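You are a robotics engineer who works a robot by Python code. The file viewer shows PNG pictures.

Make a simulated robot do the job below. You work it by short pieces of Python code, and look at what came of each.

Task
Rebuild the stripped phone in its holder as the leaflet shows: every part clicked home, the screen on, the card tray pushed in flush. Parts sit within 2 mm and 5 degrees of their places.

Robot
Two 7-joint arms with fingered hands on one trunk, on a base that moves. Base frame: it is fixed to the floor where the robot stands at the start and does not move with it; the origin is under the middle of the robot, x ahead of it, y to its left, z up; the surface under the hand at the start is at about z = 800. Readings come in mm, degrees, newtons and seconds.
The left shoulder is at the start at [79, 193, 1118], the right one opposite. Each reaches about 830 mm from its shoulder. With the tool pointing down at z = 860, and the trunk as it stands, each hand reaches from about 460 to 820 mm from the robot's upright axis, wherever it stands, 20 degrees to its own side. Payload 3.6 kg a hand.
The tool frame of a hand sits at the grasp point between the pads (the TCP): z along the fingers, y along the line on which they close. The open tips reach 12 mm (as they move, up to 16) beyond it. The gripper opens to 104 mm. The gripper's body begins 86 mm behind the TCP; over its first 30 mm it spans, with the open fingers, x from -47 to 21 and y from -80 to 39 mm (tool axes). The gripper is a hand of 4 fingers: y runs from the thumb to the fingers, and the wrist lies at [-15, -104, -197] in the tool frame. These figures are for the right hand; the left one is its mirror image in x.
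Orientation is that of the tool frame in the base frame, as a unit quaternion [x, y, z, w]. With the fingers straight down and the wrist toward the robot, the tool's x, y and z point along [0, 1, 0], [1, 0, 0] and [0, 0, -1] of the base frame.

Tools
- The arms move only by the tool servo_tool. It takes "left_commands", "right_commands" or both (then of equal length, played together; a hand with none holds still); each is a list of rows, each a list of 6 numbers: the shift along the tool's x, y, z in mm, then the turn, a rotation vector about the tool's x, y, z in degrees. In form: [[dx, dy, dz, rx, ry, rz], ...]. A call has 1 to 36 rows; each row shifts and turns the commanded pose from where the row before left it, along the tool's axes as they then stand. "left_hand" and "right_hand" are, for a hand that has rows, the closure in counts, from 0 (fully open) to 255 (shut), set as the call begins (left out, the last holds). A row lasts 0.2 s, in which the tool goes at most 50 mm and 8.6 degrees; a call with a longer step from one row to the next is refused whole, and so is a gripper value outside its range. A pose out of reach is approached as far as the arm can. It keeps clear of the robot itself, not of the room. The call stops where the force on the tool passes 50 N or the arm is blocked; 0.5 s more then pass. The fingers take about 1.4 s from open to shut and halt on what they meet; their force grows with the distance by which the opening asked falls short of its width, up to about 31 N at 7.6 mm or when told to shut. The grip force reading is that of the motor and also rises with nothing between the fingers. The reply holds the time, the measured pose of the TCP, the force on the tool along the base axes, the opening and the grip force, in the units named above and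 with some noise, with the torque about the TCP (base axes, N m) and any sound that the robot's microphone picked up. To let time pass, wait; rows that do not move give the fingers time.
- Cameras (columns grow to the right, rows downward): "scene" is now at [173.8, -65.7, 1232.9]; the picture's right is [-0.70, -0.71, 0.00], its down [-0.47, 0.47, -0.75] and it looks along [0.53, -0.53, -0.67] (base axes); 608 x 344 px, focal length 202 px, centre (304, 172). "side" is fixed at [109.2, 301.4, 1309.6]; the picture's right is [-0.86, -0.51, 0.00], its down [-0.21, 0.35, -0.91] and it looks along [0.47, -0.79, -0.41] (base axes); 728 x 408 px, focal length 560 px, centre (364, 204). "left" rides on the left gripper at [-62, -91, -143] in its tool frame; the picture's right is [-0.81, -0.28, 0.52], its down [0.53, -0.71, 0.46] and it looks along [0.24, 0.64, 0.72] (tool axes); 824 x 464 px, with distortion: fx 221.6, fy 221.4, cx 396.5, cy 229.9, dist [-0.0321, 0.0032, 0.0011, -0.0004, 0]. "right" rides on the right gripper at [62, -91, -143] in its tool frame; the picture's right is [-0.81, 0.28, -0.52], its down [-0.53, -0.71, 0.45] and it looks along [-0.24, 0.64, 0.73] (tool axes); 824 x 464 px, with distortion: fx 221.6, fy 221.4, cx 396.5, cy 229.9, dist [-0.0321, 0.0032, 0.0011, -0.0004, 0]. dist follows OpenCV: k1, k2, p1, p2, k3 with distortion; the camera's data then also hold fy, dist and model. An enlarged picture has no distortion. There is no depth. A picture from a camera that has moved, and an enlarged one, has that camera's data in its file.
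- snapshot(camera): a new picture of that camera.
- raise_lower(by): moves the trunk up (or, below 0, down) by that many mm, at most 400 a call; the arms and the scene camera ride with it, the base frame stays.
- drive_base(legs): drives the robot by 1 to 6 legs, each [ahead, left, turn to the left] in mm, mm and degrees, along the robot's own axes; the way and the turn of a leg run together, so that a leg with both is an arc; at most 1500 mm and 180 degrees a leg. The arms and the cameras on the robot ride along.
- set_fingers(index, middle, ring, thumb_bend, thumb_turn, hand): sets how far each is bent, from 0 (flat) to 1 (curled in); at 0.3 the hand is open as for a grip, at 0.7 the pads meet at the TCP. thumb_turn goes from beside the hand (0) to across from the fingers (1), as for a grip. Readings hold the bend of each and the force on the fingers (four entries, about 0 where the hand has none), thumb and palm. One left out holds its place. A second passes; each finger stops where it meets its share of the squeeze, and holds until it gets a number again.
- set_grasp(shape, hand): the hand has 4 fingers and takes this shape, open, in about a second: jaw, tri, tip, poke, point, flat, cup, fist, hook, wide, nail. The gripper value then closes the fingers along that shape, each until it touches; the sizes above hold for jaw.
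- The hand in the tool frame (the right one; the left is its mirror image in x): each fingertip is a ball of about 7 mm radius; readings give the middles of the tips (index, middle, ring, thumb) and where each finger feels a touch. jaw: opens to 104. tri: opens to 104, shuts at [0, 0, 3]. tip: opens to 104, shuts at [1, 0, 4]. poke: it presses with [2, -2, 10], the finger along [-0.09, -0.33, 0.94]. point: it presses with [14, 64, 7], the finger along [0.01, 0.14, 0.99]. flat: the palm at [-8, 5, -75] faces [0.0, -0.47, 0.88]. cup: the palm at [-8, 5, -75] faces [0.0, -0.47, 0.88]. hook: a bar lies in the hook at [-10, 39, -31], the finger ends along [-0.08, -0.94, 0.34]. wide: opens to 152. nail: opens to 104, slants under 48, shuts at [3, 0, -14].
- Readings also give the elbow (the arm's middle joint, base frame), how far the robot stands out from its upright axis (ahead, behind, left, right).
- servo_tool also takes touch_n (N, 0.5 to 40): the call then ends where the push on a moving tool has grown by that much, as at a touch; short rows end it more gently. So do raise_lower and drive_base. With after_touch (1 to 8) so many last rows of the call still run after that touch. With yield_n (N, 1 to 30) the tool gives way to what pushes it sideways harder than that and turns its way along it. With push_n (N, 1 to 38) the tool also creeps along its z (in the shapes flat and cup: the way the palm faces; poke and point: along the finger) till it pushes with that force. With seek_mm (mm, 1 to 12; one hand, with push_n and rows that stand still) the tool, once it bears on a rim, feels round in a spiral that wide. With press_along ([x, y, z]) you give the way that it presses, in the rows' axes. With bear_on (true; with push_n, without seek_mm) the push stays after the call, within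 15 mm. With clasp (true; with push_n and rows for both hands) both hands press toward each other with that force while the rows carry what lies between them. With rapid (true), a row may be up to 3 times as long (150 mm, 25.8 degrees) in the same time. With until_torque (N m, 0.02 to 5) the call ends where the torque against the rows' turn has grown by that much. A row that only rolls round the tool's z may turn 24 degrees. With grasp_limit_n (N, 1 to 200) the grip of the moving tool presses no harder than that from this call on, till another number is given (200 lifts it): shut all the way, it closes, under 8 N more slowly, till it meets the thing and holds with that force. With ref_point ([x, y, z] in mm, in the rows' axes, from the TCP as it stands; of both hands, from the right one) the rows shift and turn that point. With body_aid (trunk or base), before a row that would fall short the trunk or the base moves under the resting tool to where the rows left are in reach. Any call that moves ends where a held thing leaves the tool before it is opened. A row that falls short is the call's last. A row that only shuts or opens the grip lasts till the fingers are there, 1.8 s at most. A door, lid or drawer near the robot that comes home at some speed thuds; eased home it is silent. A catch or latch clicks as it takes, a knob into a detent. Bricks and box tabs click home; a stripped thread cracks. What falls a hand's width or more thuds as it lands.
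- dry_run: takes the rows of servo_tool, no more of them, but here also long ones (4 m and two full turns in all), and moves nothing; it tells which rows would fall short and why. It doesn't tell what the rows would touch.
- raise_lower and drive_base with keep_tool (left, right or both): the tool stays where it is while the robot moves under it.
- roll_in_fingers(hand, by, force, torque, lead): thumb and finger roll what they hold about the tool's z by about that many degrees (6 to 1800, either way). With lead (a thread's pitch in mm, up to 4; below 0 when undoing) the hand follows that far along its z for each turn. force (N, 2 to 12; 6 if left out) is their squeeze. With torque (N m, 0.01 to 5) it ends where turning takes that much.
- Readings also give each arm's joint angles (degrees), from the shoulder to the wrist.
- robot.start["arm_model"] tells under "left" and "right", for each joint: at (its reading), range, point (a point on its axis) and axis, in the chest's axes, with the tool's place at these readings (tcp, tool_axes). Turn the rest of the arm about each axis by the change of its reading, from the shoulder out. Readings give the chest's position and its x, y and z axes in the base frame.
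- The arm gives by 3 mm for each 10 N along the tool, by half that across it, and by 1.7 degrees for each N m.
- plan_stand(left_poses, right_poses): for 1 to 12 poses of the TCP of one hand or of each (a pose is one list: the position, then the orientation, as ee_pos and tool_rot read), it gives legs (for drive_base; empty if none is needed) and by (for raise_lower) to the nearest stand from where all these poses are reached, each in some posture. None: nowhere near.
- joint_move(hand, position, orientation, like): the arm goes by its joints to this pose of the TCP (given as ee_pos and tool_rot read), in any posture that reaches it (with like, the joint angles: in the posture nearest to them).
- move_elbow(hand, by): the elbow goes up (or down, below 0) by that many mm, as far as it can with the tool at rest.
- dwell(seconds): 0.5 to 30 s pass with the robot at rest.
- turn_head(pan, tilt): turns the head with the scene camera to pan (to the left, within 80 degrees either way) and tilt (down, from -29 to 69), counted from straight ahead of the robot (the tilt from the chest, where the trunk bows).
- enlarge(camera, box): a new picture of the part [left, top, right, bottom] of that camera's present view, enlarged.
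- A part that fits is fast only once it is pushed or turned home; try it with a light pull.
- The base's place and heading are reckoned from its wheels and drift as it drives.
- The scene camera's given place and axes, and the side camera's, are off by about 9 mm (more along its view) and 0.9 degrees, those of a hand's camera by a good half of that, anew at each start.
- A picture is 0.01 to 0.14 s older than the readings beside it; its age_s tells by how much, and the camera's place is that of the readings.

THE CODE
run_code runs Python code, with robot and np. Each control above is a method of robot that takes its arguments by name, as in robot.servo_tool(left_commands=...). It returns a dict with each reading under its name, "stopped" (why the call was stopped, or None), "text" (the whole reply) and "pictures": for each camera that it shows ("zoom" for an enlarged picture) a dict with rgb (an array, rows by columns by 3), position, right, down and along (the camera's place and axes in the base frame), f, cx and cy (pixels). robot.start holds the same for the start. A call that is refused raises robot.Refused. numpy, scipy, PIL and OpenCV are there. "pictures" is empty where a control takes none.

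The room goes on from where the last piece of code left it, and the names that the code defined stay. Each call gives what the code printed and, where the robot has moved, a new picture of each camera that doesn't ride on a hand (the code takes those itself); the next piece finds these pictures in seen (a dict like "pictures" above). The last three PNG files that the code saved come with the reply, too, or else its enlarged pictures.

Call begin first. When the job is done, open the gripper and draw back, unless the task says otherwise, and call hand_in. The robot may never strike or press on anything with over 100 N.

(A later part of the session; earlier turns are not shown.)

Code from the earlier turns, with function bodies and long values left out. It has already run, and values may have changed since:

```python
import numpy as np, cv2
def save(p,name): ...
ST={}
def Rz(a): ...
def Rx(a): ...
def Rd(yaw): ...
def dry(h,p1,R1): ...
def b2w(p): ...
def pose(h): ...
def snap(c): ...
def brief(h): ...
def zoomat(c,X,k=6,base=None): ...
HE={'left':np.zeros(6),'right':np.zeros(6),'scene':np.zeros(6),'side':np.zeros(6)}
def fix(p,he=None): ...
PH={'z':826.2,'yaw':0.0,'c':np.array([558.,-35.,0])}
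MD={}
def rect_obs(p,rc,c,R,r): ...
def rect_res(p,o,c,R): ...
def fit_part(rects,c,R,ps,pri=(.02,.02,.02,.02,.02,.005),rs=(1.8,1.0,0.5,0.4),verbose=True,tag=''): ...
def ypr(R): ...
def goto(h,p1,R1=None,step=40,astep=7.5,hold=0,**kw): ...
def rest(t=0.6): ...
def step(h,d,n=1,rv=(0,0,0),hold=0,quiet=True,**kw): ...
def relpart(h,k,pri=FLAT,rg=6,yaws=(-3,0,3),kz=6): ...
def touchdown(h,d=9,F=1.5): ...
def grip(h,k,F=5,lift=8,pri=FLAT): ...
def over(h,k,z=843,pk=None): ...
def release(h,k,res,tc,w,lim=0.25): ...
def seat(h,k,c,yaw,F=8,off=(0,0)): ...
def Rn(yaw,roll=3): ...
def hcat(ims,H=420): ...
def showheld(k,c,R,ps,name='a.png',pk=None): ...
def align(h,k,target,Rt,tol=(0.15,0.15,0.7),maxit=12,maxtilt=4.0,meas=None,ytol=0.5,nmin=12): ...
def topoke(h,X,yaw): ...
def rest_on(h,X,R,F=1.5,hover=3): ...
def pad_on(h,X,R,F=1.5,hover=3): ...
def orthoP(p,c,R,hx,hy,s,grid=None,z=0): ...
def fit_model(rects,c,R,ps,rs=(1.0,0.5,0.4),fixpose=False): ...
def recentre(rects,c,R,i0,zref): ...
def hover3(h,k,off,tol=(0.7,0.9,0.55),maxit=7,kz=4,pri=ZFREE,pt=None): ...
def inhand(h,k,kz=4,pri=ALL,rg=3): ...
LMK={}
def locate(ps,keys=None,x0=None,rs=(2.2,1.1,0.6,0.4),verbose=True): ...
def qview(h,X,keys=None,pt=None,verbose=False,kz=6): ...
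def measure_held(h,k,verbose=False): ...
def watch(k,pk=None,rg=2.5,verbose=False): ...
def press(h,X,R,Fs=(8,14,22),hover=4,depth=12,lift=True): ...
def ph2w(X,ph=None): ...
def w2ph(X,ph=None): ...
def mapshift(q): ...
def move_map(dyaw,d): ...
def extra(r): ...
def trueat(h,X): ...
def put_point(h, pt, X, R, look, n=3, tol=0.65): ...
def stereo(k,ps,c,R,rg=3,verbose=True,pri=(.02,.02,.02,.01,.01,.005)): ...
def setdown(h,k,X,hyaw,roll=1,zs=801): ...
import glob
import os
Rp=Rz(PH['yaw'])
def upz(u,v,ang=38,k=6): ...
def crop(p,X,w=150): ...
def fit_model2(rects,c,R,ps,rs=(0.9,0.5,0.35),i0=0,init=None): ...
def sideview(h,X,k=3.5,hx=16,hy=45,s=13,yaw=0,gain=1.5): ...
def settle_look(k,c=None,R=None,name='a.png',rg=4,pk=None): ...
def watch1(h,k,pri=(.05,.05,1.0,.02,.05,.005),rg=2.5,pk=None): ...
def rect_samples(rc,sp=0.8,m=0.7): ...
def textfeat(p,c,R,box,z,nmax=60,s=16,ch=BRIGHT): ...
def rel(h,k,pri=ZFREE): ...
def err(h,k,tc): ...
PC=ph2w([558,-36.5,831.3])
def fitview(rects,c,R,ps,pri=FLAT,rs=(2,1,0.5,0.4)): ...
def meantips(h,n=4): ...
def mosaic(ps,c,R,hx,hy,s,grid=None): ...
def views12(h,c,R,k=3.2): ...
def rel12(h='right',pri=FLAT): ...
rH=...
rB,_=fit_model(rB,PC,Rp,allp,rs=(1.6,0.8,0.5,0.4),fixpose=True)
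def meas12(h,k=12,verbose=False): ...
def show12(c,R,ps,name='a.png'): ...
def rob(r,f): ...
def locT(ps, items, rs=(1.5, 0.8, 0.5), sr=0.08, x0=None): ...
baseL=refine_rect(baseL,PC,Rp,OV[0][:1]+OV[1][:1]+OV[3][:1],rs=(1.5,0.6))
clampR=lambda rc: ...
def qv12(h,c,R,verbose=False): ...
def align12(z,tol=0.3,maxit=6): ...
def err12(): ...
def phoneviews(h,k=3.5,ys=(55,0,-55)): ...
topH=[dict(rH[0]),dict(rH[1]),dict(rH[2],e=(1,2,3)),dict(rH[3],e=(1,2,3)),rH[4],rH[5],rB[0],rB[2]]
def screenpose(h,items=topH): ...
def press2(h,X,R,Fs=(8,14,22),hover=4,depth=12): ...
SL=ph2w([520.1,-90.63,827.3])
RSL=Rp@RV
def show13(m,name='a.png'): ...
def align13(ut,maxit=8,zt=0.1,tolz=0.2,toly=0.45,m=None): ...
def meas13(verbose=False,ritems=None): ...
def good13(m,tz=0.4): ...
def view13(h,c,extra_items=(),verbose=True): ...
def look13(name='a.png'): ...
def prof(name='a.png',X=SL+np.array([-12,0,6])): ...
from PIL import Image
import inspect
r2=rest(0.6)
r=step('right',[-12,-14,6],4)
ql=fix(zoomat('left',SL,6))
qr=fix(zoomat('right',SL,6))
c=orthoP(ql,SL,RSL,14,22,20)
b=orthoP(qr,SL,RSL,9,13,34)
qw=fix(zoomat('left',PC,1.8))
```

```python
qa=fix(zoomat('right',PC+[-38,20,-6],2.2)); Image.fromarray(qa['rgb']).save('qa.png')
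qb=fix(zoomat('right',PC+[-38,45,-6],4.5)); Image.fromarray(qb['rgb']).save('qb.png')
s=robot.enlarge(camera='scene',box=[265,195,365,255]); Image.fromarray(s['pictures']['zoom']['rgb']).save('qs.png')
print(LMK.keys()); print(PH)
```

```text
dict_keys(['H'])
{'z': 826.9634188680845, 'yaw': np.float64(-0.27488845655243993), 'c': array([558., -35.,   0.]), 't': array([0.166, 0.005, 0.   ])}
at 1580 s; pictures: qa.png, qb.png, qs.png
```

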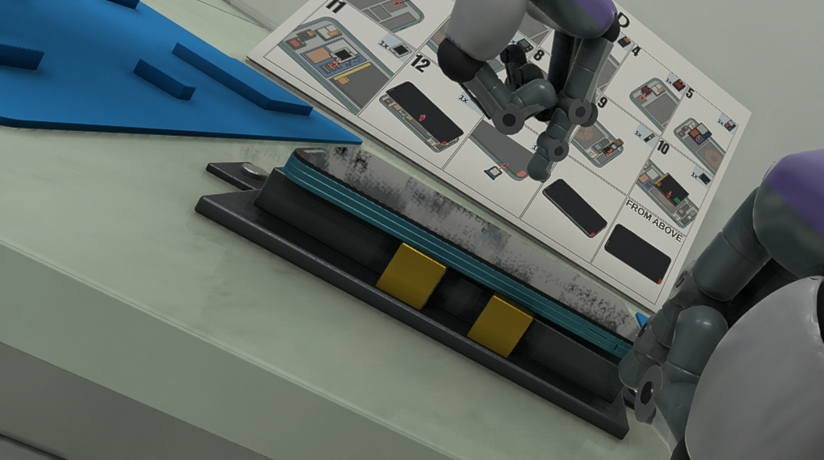

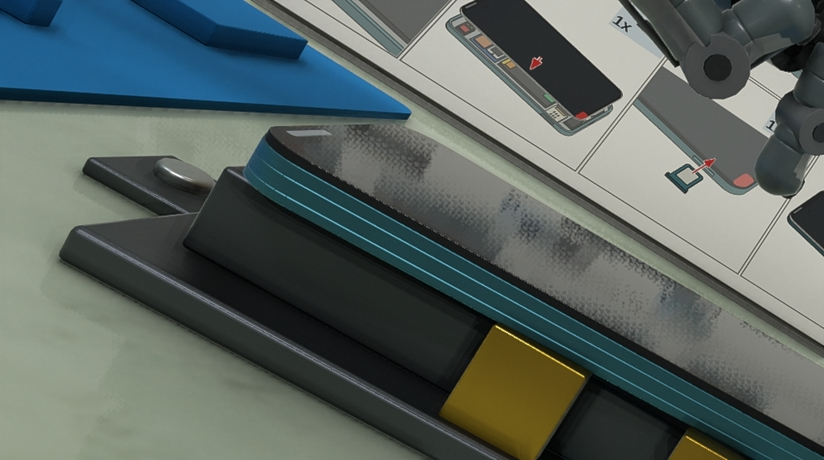

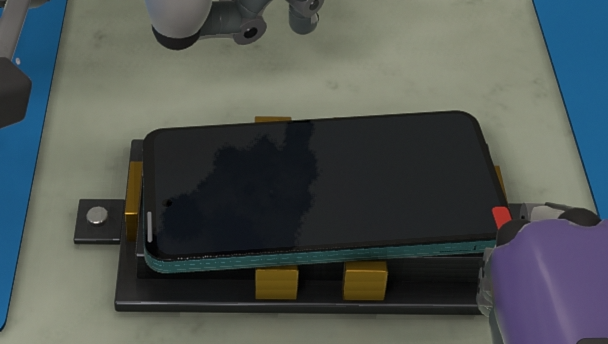

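```python
np.set_printoptions(precision=2,suppress=True,linewidth=200)
print('LMK',LMK)
print('topH',topH)
print('rH',rH)
print('rB',rB)
print('baseL',baseL); print('clampR',clampR)
print('PC',PC,'Rp',Rp)
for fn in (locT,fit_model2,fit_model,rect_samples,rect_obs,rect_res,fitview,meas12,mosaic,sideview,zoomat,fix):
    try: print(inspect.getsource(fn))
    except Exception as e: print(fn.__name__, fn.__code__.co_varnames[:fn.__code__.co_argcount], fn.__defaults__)
print(os.getcwd(), sorted(glob.glob('*'))[:200])
```

```text
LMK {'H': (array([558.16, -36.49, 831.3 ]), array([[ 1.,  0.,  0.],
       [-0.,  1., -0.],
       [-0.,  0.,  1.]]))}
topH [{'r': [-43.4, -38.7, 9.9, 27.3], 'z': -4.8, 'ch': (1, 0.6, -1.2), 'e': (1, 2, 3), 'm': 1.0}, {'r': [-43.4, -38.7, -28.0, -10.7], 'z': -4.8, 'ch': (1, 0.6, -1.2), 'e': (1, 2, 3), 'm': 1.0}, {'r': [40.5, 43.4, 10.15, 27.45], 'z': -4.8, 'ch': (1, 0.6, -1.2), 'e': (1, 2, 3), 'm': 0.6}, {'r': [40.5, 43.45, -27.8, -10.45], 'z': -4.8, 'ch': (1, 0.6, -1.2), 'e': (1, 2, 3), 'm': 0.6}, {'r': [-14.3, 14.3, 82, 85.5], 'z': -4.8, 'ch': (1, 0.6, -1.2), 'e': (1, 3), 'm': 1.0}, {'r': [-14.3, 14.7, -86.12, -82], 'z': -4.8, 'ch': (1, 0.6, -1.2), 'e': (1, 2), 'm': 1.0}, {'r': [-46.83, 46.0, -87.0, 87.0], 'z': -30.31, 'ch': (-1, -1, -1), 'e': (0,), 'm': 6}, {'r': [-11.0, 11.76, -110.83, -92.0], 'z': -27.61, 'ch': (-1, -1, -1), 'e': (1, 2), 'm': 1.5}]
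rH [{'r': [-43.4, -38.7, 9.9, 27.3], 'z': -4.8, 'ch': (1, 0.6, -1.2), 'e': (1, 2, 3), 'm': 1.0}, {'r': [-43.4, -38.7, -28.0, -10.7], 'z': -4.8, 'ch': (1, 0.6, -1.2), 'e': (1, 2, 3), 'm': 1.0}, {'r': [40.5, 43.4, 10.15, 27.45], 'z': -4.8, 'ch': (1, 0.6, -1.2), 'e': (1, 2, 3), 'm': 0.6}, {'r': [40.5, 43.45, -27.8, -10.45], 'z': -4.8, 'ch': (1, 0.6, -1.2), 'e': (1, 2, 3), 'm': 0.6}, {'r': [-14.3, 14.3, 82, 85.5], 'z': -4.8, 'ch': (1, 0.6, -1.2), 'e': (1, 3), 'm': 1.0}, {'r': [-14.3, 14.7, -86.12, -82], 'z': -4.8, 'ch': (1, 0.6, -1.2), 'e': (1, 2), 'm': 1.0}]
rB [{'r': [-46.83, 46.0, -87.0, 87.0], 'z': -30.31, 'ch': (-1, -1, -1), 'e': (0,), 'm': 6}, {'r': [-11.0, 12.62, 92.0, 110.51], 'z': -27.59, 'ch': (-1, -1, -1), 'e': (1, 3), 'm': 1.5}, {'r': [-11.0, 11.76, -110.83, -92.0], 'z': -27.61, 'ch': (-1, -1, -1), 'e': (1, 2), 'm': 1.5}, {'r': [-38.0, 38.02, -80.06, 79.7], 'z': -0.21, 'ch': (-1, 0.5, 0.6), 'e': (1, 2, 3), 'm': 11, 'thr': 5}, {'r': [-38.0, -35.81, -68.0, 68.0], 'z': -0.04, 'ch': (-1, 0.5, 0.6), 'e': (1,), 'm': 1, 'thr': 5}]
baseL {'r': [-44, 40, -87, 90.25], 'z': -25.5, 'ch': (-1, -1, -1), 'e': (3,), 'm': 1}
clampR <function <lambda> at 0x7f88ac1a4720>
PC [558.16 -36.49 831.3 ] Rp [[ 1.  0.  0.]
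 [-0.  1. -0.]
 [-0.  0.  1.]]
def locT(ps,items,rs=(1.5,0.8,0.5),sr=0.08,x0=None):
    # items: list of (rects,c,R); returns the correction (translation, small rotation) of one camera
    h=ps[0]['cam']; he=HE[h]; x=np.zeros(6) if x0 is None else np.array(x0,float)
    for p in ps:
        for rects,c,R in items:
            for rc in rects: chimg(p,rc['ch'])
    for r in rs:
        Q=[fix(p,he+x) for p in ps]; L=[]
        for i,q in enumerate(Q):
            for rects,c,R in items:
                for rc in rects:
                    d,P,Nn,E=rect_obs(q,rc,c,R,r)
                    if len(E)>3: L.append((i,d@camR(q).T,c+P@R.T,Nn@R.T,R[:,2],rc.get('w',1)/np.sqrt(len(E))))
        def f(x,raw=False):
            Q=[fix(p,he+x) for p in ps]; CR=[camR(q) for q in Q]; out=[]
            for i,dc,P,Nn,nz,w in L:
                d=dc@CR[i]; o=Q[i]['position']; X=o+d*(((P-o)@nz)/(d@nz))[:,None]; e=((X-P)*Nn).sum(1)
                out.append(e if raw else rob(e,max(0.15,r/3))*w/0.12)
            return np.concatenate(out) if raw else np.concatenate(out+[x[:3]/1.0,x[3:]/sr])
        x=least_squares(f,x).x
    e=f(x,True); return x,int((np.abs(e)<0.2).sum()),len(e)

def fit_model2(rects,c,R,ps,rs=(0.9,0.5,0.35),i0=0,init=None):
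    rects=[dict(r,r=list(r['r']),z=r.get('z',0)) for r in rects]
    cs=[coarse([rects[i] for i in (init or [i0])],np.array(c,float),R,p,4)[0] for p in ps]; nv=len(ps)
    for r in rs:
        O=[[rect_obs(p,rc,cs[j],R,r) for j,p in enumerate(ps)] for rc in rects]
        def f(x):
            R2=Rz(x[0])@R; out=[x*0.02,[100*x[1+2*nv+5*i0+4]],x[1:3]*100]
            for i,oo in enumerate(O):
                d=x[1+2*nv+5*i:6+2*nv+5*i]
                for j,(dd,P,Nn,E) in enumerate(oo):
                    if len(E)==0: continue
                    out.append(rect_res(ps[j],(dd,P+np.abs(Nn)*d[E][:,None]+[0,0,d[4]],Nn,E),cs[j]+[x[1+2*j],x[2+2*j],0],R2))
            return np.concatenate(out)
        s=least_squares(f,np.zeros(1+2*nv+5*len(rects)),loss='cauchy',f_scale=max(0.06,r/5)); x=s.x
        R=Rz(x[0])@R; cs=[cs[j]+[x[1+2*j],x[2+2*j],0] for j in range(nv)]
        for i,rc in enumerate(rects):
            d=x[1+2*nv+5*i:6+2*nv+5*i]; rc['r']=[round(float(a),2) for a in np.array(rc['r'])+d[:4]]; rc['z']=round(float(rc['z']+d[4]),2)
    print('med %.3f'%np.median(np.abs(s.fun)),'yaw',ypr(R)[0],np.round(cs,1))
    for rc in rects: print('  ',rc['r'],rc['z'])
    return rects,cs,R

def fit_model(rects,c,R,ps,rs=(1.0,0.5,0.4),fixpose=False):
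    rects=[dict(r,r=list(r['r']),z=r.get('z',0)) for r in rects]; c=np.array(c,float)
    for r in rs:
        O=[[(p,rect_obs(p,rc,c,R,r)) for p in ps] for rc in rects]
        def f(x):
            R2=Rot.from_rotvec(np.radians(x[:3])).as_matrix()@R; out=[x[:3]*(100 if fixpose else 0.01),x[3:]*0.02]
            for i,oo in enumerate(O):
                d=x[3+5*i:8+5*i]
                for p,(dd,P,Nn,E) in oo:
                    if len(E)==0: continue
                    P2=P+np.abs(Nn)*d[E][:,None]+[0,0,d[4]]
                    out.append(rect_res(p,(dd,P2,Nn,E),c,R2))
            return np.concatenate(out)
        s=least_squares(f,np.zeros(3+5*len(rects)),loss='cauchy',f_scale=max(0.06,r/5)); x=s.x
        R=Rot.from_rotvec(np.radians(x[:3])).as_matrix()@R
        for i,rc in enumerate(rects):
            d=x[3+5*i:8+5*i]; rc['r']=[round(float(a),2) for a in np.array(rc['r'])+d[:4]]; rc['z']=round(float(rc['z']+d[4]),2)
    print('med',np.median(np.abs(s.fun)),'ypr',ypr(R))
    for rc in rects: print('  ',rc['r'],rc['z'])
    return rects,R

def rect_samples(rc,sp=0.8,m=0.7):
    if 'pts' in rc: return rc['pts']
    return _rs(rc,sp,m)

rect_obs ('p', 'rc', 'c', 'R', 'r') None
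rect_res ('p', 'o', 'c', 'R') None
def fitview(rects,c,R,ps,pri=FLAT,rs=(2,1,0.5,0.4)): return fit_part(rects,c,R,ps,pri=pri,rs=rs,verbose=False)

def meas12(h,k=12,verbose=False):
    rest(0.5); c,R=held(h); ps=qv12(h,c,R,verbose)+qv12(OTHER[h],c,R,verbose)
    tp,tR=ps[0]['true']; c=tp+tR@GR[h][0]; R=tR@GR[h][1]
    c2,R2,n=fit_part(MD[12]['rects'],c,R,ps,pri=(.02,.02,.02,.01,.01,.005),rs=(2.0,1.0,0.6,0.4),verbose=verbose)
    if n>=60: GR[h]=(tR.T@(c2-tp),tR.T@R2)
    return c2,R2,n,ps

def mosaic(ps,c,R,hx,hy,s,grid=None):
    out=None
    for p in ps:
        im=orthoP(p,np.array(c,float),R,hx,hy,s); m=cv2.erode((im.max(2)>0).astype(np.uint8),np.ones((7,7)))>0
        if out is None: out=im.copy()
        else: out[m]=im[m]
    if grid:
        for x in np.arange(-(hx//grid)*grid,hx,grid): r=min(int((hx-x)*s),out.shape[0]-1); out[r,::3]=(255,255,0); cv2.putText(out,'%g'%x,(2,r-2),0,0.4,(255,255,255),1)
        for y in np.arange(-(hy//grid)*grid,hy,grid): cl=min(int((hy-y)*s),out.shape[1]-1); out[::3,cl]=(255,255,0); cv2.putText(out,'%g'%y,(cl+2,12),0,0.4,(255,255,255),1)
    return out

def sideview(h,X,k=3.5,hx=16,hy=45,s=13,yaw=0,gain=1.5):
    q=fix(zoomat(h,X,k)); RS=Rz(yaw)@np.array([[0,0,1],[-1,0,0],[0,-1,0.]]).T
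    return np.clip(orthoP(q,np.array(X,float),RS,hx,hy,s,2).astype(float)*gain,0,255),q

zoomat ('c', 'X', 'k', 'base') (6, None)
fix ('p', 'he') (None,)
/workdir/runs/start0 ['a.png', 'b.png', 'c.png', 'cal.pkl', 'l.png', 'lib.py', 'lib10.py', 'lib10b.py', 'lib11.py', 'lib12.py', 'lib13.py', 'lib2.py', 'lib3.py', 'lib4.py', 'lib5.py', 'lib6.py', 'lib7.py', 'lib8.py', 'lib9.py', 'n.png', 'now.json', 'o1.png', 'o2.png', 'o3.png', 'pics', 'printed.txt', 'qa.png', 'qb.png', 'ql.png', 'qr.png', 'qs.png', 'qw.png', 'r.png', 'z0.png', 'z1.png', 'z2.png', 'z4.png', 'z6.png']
at 1580 s; pictures: none, as the robot has not moved
```

```python
step('right',[-5,-10,50],2)
step('left',[0,10,35],2)
print(dry('left',[610,95,905],Rd(0)))
print(dry('right',[600,-160,905],Rd(0)))
goto('left',[610,95,905],Rd(0)); goto('right',[600,-160,905],Rd(0)); rest(0.6)
PL=phoneviews('left'); PRr=phoneviews('right')
for ps in (PL,PRr):
    x,inl,n=locT(ps,[(topH[6:]+[rB[1],baseL],)+LMK['H']]); print(ps[0]['cam'],np.round(x,2),inl,n)
save(mosaic([fix(p) for p in PL],PC+[0,0,1.7],Rp,55,105,6,10),'a.png')
save(mosaic([fix(p) for p in PRr],PC+[0,0,1.7],Rp,55,105,6,10),'b.png')
```

```text
every row is in reach
left fingertips at the last pose, as now bent (base frame): [[553.0, -357.0, 900.0], [552.0, -345.0, 950.0], [550.0, -328.0, 958.0], [549.0, -360.0, 944.0]]
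every row is in reach
right fingertips at the last pose, as now bent (base frame): [[500.0, -602.0, 903.0], [493.0, -611.0, 953.0], [487.0, -626.0, 961.0], [496.0, -597.0, 947.0]]
left t=1583.7 p=[609.2  96.4 905.7] yaw=0.3 z=[-0. -0. -1.] F=[-0.2 -0.5  0.6] w=0.0 g=0.1 ff=[0.0, 0.1, 0.0, 0.0, 0.0, 0.0] stop=None 
right t=1585.5 p=[ 600.2 -160.7  905.6] yaw=0.0 z=[ 0. -0. -1.] F=[-1.1  0.3 -1. ] w=0.0 g=0.1 ff=[0.1, 0.0, 0.1, 0.0, 0.0, 0.1] stop=None 
left [-1.82 -0.65  0.04 -0.04  0.02 -0.05] 69 71
right [-0.79  0.33  0.29  0.04 -0.01 -0.08] 66 100
at 1587 s; pictures: scene, side, a.png, b.png
```

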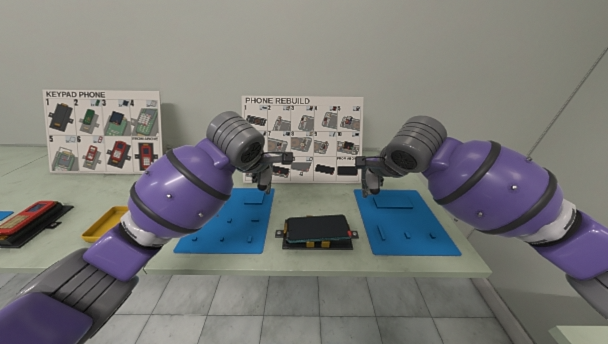

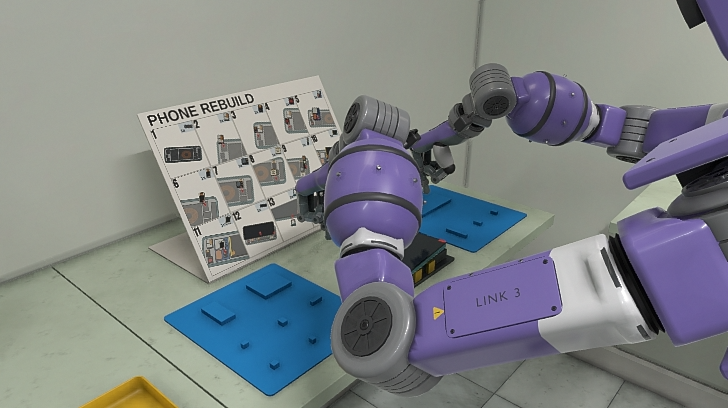

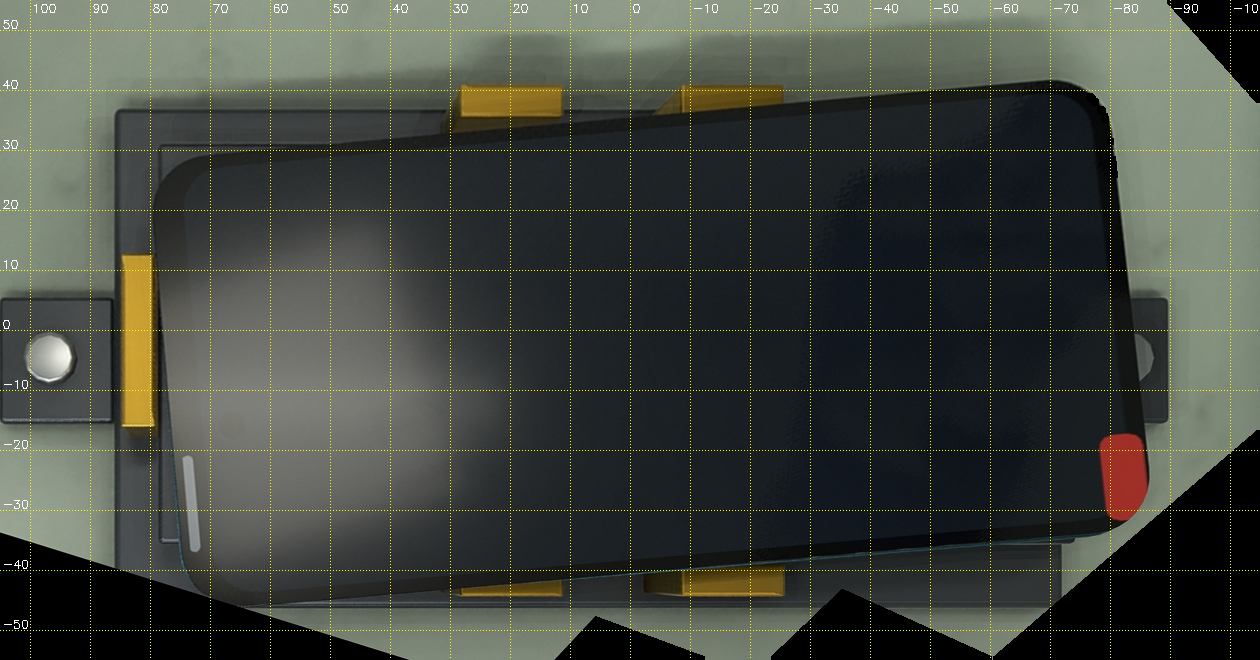

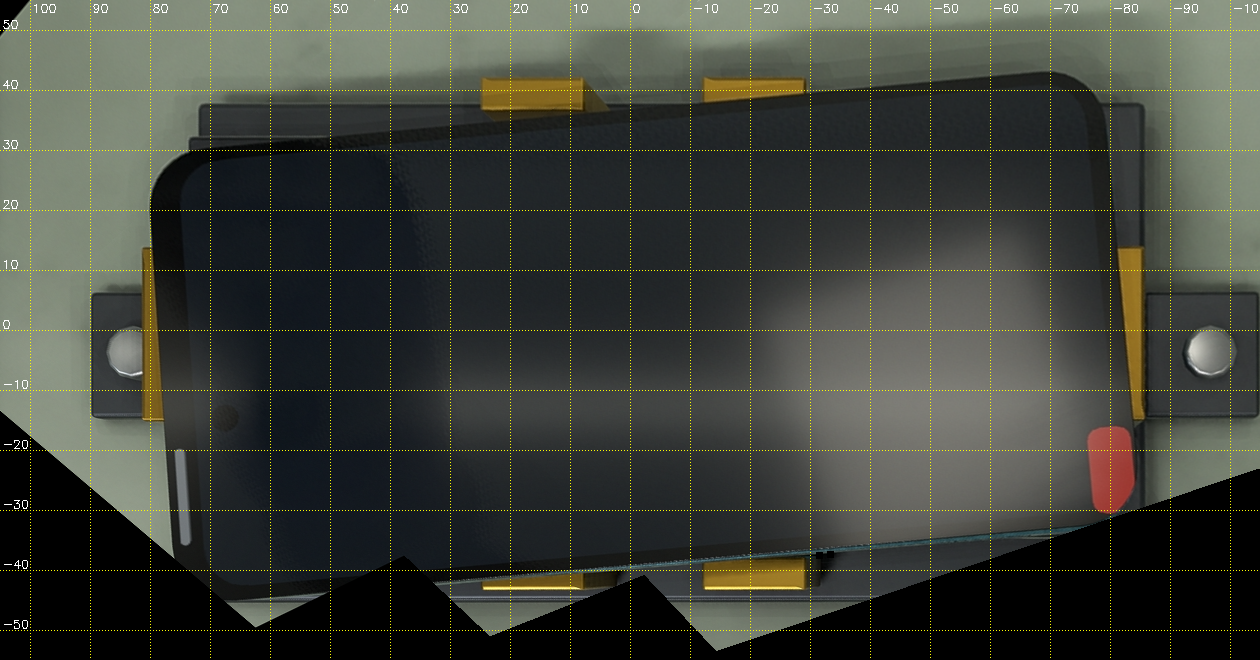

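```python
def nominal(ps): return [fix(p) for p in ps]
HB=topH[6:]+[rB[1]]
PHN={'c':PC+np.array([-0.5,-3,3.7]),'R':Rz(5)@Rp}
def vis_clamps():
    return [dict(r) for r in rH]
def phonepose(verbose=True,rs=(2.5,1.2,0.6,0.4)):
    rest(0.5); Q=[]
    for h in ('left','right'):
        a=snap(h); ps=[zoomat(h,PC+Rp@[0,y,-4],3.5,a) for y in (60,0,-60)]
        items=[dict(r,e=(1,) if r['r'][0]>30 else (0,)) for r in rH[:4]]+[dict(rH[4],e=(3,)),dict(rH[5],e=(2,))]+HB
        x,inl,n=locT(ps,[(items,)+LMK['H']],rs=(2.5,1.5,0.8,0.5))
        if verbose: print(h,np.round(x,2),inl,n)
        Q+=[fix(p,HE[h]+x) for p in ps]
    c,R,n=fit_part(MD[12]['rects'],PHN['c'],PHN['R'],Q,pri=(.02,.02,.02,.02,.02,.005),rs=rs,verbose=verbose)
    PHN['c'],PHN['R']=c,R
    print('rel',np.round(Rp.T@(c-PC),2),'ypr',np.round(ypr(Rp.T@R),2),n)
    return Q
Q=phonepose()
save(mosaic(Q[:3],PC+[0,0,-4.8],Rp,55,105,6,10),'a.png'); save(mosaic(Q[3:],PC+[0,0,-4.8],Rp,55,105,6,10),'b.png')
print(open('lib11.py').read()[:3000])
```

```text
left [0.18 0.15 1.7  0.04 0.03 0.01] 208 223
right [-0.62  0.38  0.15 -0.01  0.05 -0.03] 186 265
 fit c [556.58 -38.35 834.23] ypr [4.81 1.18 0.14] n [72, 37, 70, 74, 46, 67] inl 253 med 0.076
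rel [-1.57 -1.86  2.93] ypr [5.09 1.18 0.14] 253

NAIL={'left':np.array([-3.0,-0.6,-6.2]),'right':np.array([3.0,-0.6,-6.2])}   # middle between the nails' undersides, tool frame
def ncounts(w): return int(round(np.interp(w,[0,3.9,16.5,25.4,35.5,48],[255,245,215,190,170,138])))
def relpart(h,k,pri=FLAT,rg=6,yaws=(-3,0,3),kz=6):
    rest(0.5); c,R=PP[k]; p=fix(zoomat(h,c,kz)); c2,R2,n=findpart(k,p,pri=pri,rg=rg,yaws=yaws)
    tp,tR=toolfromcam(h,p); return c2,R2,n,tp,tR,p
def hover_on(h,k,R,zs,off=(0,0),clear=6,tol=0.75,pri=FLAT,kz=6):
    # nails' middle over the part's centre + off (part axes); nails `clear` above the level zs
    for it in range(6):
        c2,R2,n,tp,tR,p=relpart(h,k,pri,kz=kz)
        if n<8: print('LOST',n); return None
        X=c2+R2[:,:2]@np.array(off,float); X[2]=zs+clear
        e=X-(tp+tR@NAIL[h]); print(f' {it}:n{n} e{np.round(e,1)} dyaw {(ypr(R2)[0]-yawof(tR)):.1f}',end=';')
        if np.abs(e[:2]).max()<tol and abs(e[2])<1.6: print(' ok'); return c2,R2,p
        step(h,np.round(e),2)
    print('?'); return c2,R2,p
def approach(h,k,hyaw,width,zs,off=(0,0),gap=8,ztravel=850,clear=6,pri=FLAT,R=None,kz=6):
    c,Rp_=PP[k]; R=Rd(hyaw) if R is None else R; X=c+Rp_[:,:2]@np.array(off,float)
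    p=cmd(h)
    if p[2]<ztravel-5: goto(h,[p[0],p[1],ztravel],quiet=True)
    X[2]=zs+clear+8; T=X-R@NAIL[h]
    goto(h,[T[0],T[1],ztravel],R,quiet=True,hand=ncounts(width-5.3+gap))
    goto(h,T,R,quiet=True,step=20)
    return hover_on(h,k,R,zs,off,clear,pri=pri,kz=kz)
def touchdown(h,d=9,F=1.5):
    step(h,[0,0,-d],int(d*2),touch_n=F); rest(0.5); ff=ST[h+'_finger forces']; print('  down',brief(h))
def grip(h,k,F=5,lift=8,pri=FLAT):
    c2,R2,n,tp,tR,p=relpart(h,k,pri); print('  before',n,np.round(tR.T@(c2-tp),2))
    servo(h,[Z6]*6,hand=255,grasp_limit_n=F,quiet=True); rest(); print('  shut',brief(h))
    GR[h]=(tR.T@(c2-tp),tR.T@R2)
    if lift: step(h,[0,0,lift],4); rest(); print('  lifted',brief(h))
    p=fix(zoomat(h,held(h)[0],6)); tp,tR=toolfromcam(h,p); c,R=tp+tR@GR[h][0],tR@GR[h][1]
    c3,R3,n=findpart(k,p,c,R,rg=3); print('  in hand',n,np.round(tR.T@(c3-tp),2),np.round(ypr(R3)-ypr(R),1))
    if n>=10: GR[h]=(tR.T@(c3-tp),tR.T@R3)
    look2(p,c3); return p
at 1588 s; pictures: scene, side, a.png, b.png
```

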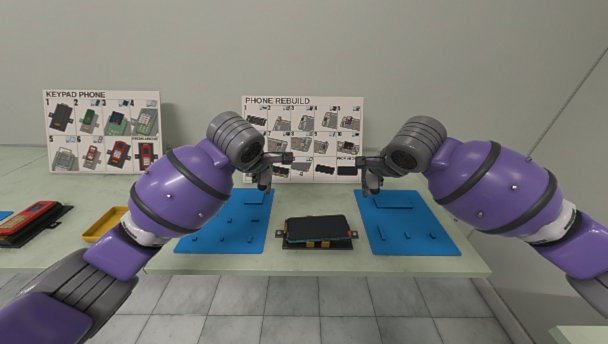

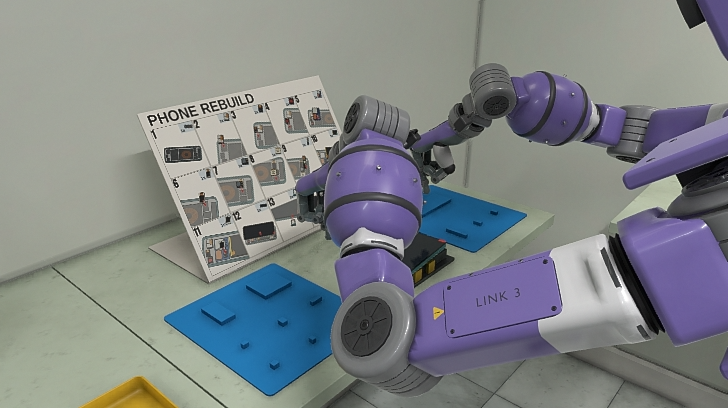

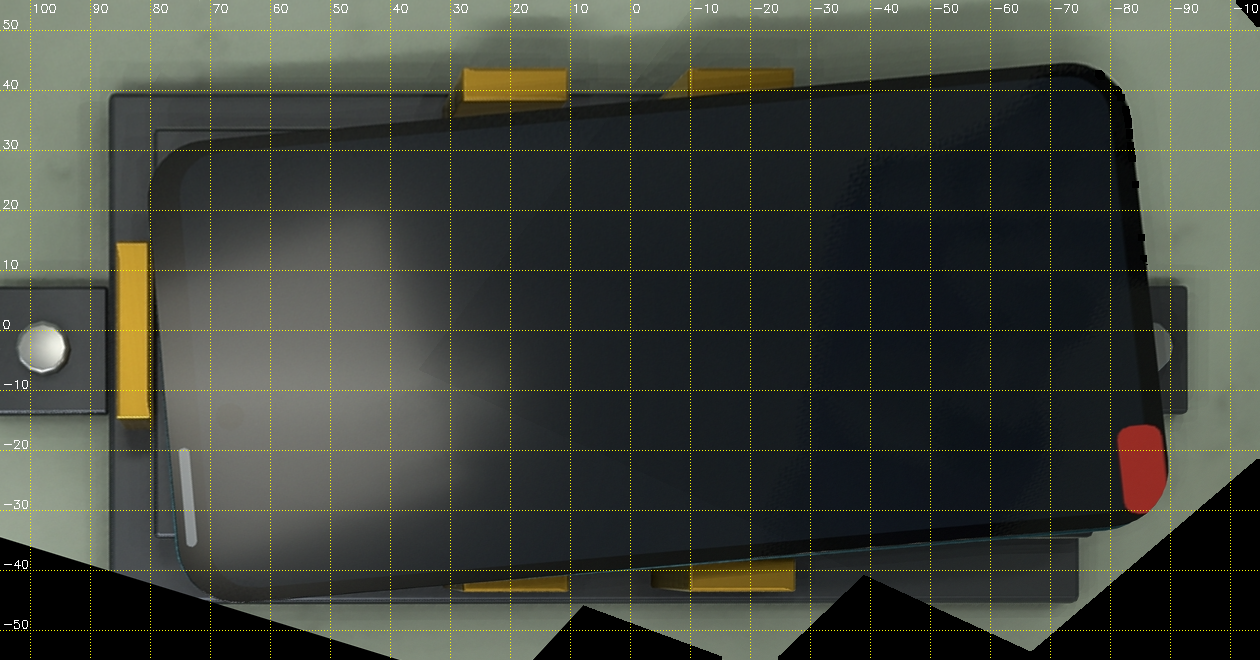

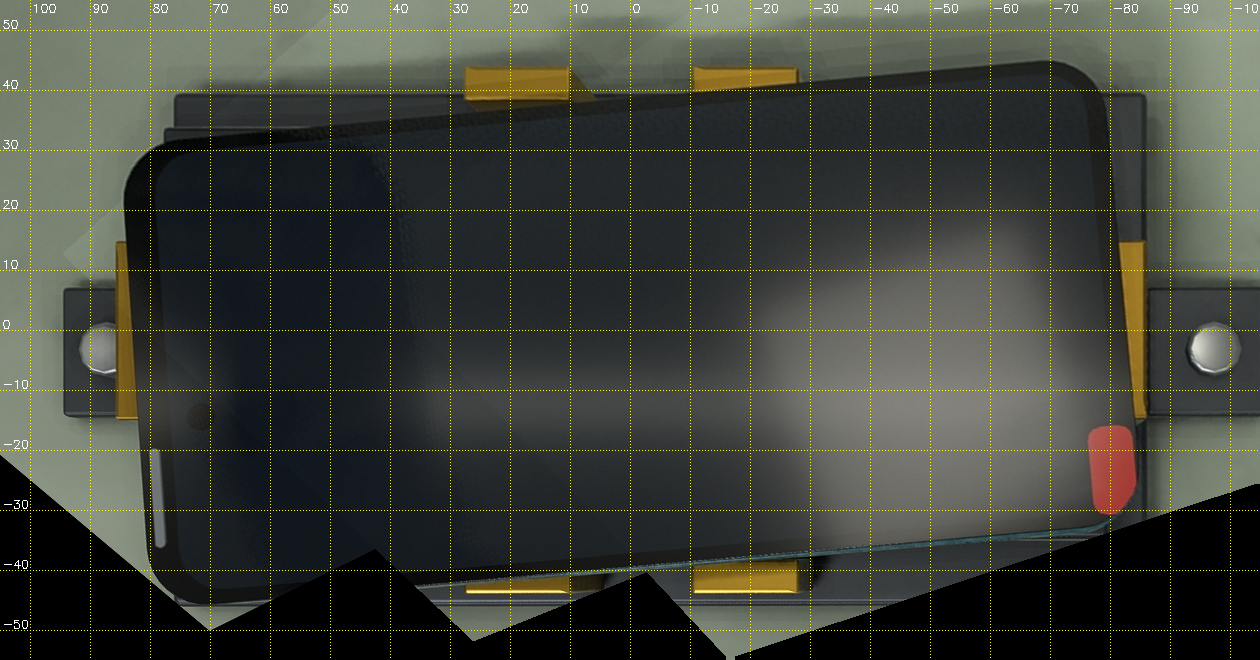

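```python
RP2=Rd(0)@Rx(-42)
print(dry('left',[492,26,870],RP2))
goto('left',[492,26,875],RP2,step=30)
goto('left',[492,26,845],RP2,step=15)
r=step('left',[0,0,-11],8,touch_n=2,quiet=False); rest(0.5)
print(brief('left'),ST['left_elbow'],b2w(ST['left_elbow']))
q=fix(zoomat('right',PC+[-45,55,0],4)); save(q['rgb'],'a.png')
q2=fix(zoomat('left',PC+[-38,25,-4],2.5)); save(q2['rgb'],'b.png')
```

```text
every row is in reach
left fingertips at the last pose, as now bent (base frame): [[427.0, -404.0, 868.0], [393.0, -387.0, 902.0], [387.0, -369.0, 905.0], [394.0, -402.0, 898.0]]
left t=1589.3 p=[492.9  27.1 874.3] yaw=0.1 z=[ 0.67 -0.01 -0.74] F=[ 0.1  0.  -0.6] w=0.0 g=0.0 ff=[0.0, 0.0, 0.0, 0.1, 0.0, 0.0] stop=None 
left t=1590.1 p=[491.6  25.9 845.4] yaw=-0.3 z=[ 0.67  0.   -0.74] F=[ 0.4 -0.2  0.1] w=0.0 g=0.1 ff=[0.0, 0.0, 0.0, 0.0, 0.0, 0.0] stop=None 
left t=1592.0 p=[491.   24.5 835. ] yaw=-0.3 z=[ 0.67  0.   -0.74] F=[-0.1  0.3  0. ] w=0.0 g=0.1 ff=[0.0, 0.0, 0.0, 0.0, 0.1, 0.1] stop=None 
left t=1592.5 p=[490.8  24.2 834.8] yaw=-0.3 z=[ 0.67  0.   -0.74] F=[ 0.1 -0.3  1. ] w=0.0 g=0.0 ff=[0.0, 0.0, 0.1, 0.1, 0.1, 0.0] stop=None [202.0, -63.4, 863.5] [211.41 317.34 863.5 ]
at 1593 s; pictures: scene, side, a.png, b.png
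```

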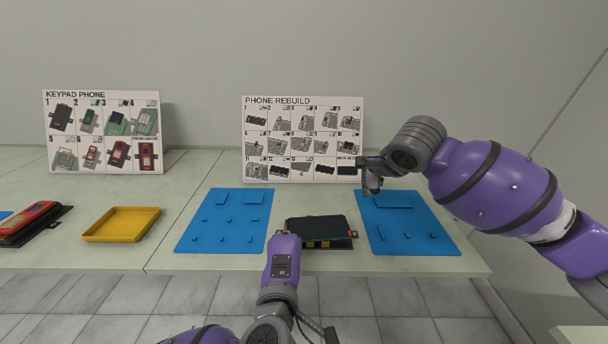

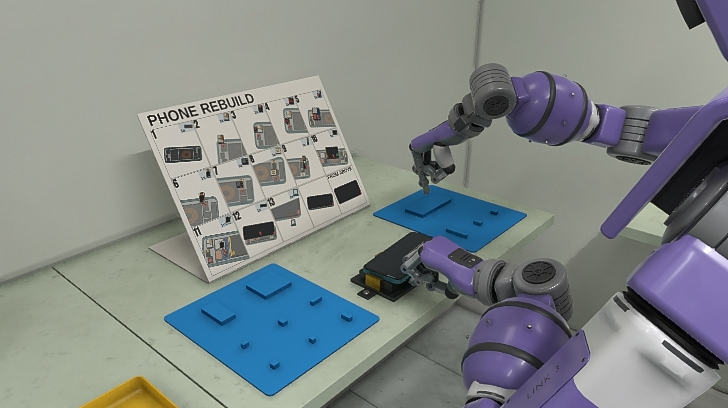

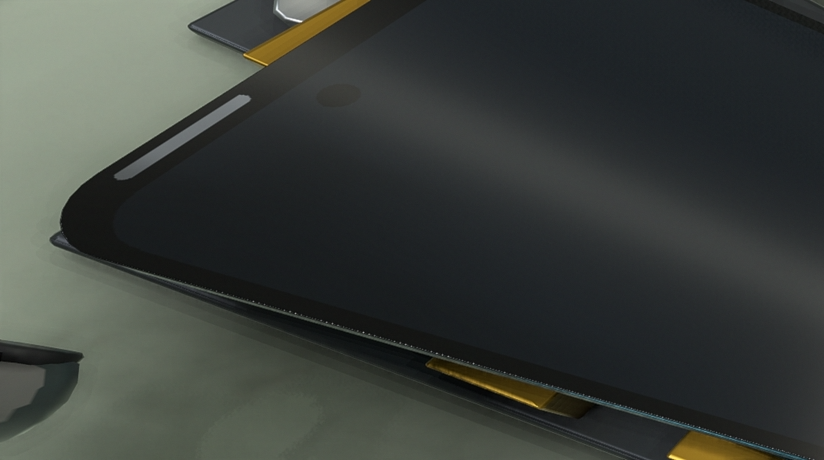

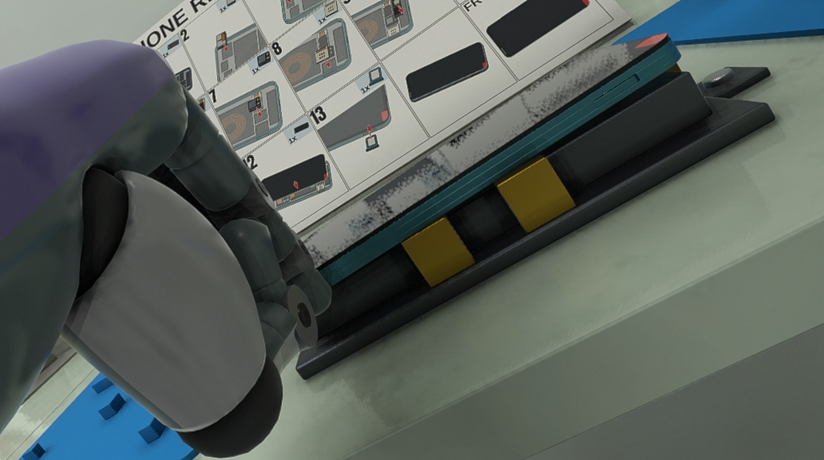

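```python
def phonepose(hs=('right',),verbose=False,rs=(2.5,1.2,0.6,0.4),pri=(.02,.02,.3,.3,.3,.005)):
    rest(0.5); Q=[]
    for h in hs:
        a=snap(h); ps=[zoomat(h,PC+Rp@[0,y,-4],3.5,a) for y in (60,0,-60)]
        items=[dict(r,e=(1,) if r['r'][0]>30 else (0,)) for r in rH[:4]]+[dict(rH[4],e=(3,)),dict(rH[5],e=(2,))]+HB
        x,inl,n=locT(ps,[(items,)+LMK['H']],rs=(2.5,1.5,0.8,0.5))
        print(h,np.round(x,2),inl,n)
        Q+=[fix(p,HE[h]+x) for p in ps]
    best=None
    for dy in (0,-1.5,-3,-4.5):
        piv=PC+np.array([20,-28,0.]); piv[2]=PHN['c'][2]
        c0=piv+Rz(dy)@(PHN['c']-piv)
        c,R,n=fit_part(MD[12]['rects'],c0,Rz(dy)@PHN['R'],Q,pri=pri,rs=rs,verbose=verbose)
        if best is None or n>best[2]: best=(c,R,n)
    c,R,n=best; PHN['c'],PHN['R']=c,R
    print('rel',np.round(Rp.T@(c-PC),2),'ypr',np.round(ypr(Rp.T@R),2),n)
    return Q
r=step('left',[8,1,-1],8,touch_n=3,quiet=False)
r=step('left',[6,0,0],12,touch_n=3,quiet=False)
Q=phonepose(); print(brief('left'))
save(mosaic(Q,PC+[0,0,-4.8],Rp,60,105,6,10),'a.png')
q2=fix(zoomat('left',PC+[-38,0,-4],3)); save(q2['rgb'],'b.png')
```

```text
left t=1594.5 p=[499.   26.3 832.9] yaw=-0.3 z=[ 0.67  0.   -0.74] F=[-0.2 -0.2  0.4] w=0.0 g=0.0 ff=[0.1, 0.0, 0.1, 0.0, 0.1, 0.0] stop=None 
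left t=1597.4 p=[505.   25.  832.5] yaw=-0.3 z=[ 0.67  0.   -0.74] F=[-1.9  0.3  0.5] w=0.0 g=0.1 ff=[0.6, 0.1, 0.1, 0.0, 0.0, 0.1] stop=None 
right [-0.09  0.32 -0.68 -0.05  0.05  0.11] 202 217
rel [-1.26 -1.73  4.57] ypr [ 3.02  1.27 -0.95] 157
left t=1597.9 p=[505.1  25.  832.5] yaw=-0.3 z=[ 0.67  0.   -0.74] F=[ 0.6  0.1 -0.4] w=0.0 g=0.2 ff=[0.0, 0.1, 0.1, 0.0, 0.0, 0.1] stop=None
at 1598 s; pictures: scene, side, a.png, b.png
```

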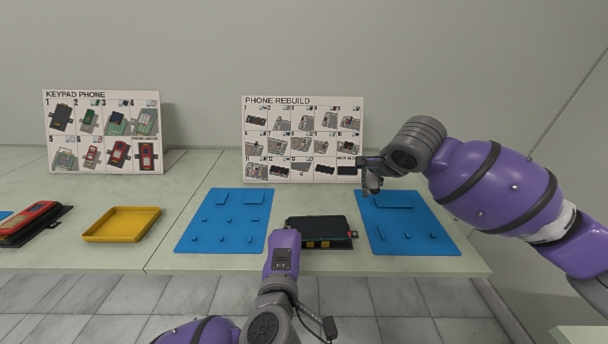

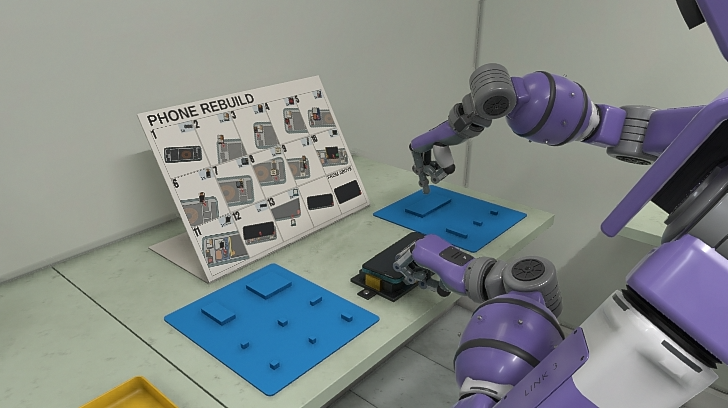

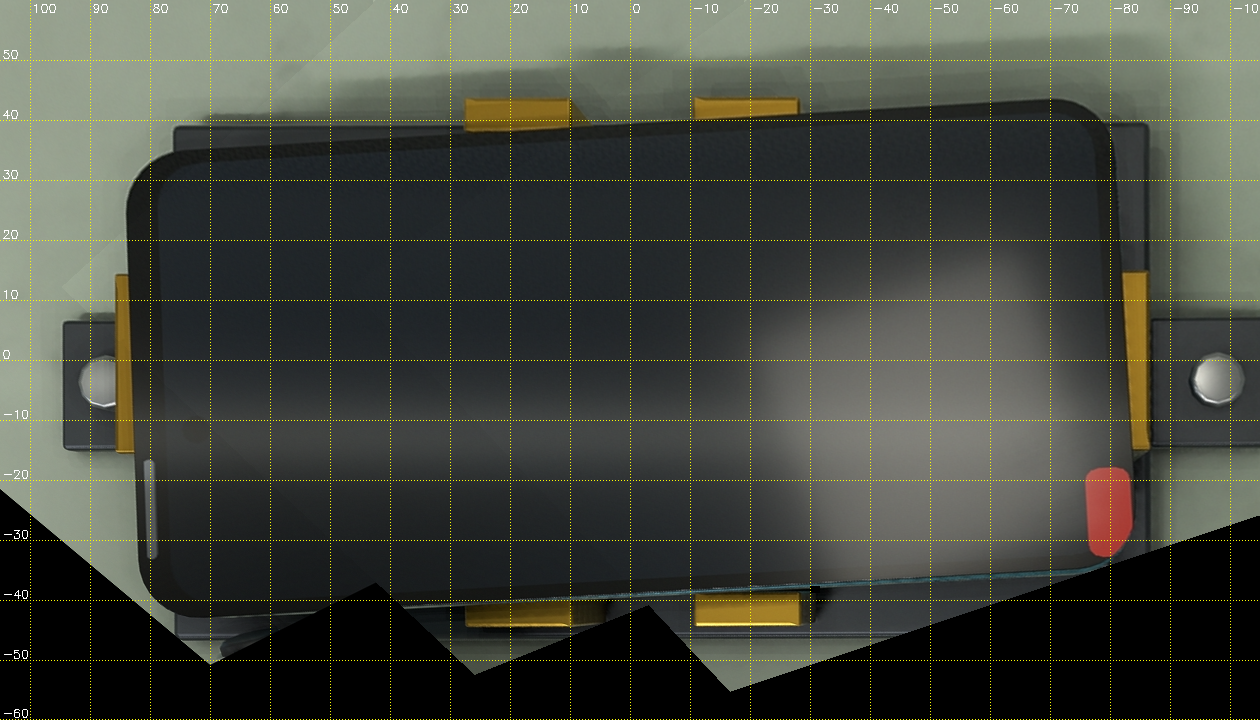

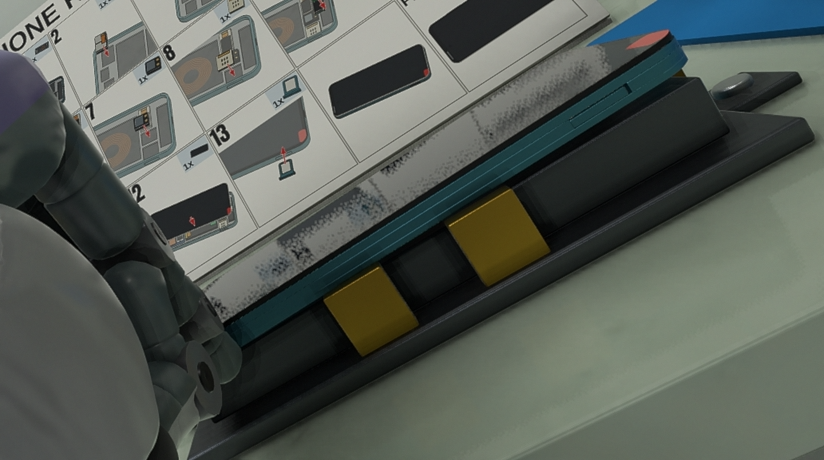

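```python
r=step('left',[3,0,0],6,touch_n=3,quiet=False)
Q=phonepose(); print(brief('left'))
save(mosaic(Q,PC+[0,0,-4.8],Rp,60,105,6,10),'a.png')
q2=fix(zoomat('left',PC+[-38,0,-4],3)); save(q2['rgb'],'b.png')
```

```text
left t=1599.4 p=[508.1  25.9 833.8] yaw=-0.3 z=[ 0.67  0.   -0.74] F=[-0.6 -0.2 -0.9] w=0.0 g=0.1 ff=[0.5, 0.0, 0.0, 0.1, 0.1, 0.0] stop=None 
right [-0.13  0.37 -0.63 -0.04  0.05  0.11] 199 218
rel [-1.19 -1.68  4.61] ypr [ 2.84  1.26 -0.98] 158
left t=1599.9 p=[508.1  25.9 833.9] yaw=-0.3 z=[ 0.67  0.   -0.74] F=[-0.2 -0.2  0. ] w=0.0 g=0.0 ff=[0.6, 0.0, 0.0, 0.0, 0.0, 0.0] stop=None
at 1600 s; pictures: scene, side, a.png, b.png
```

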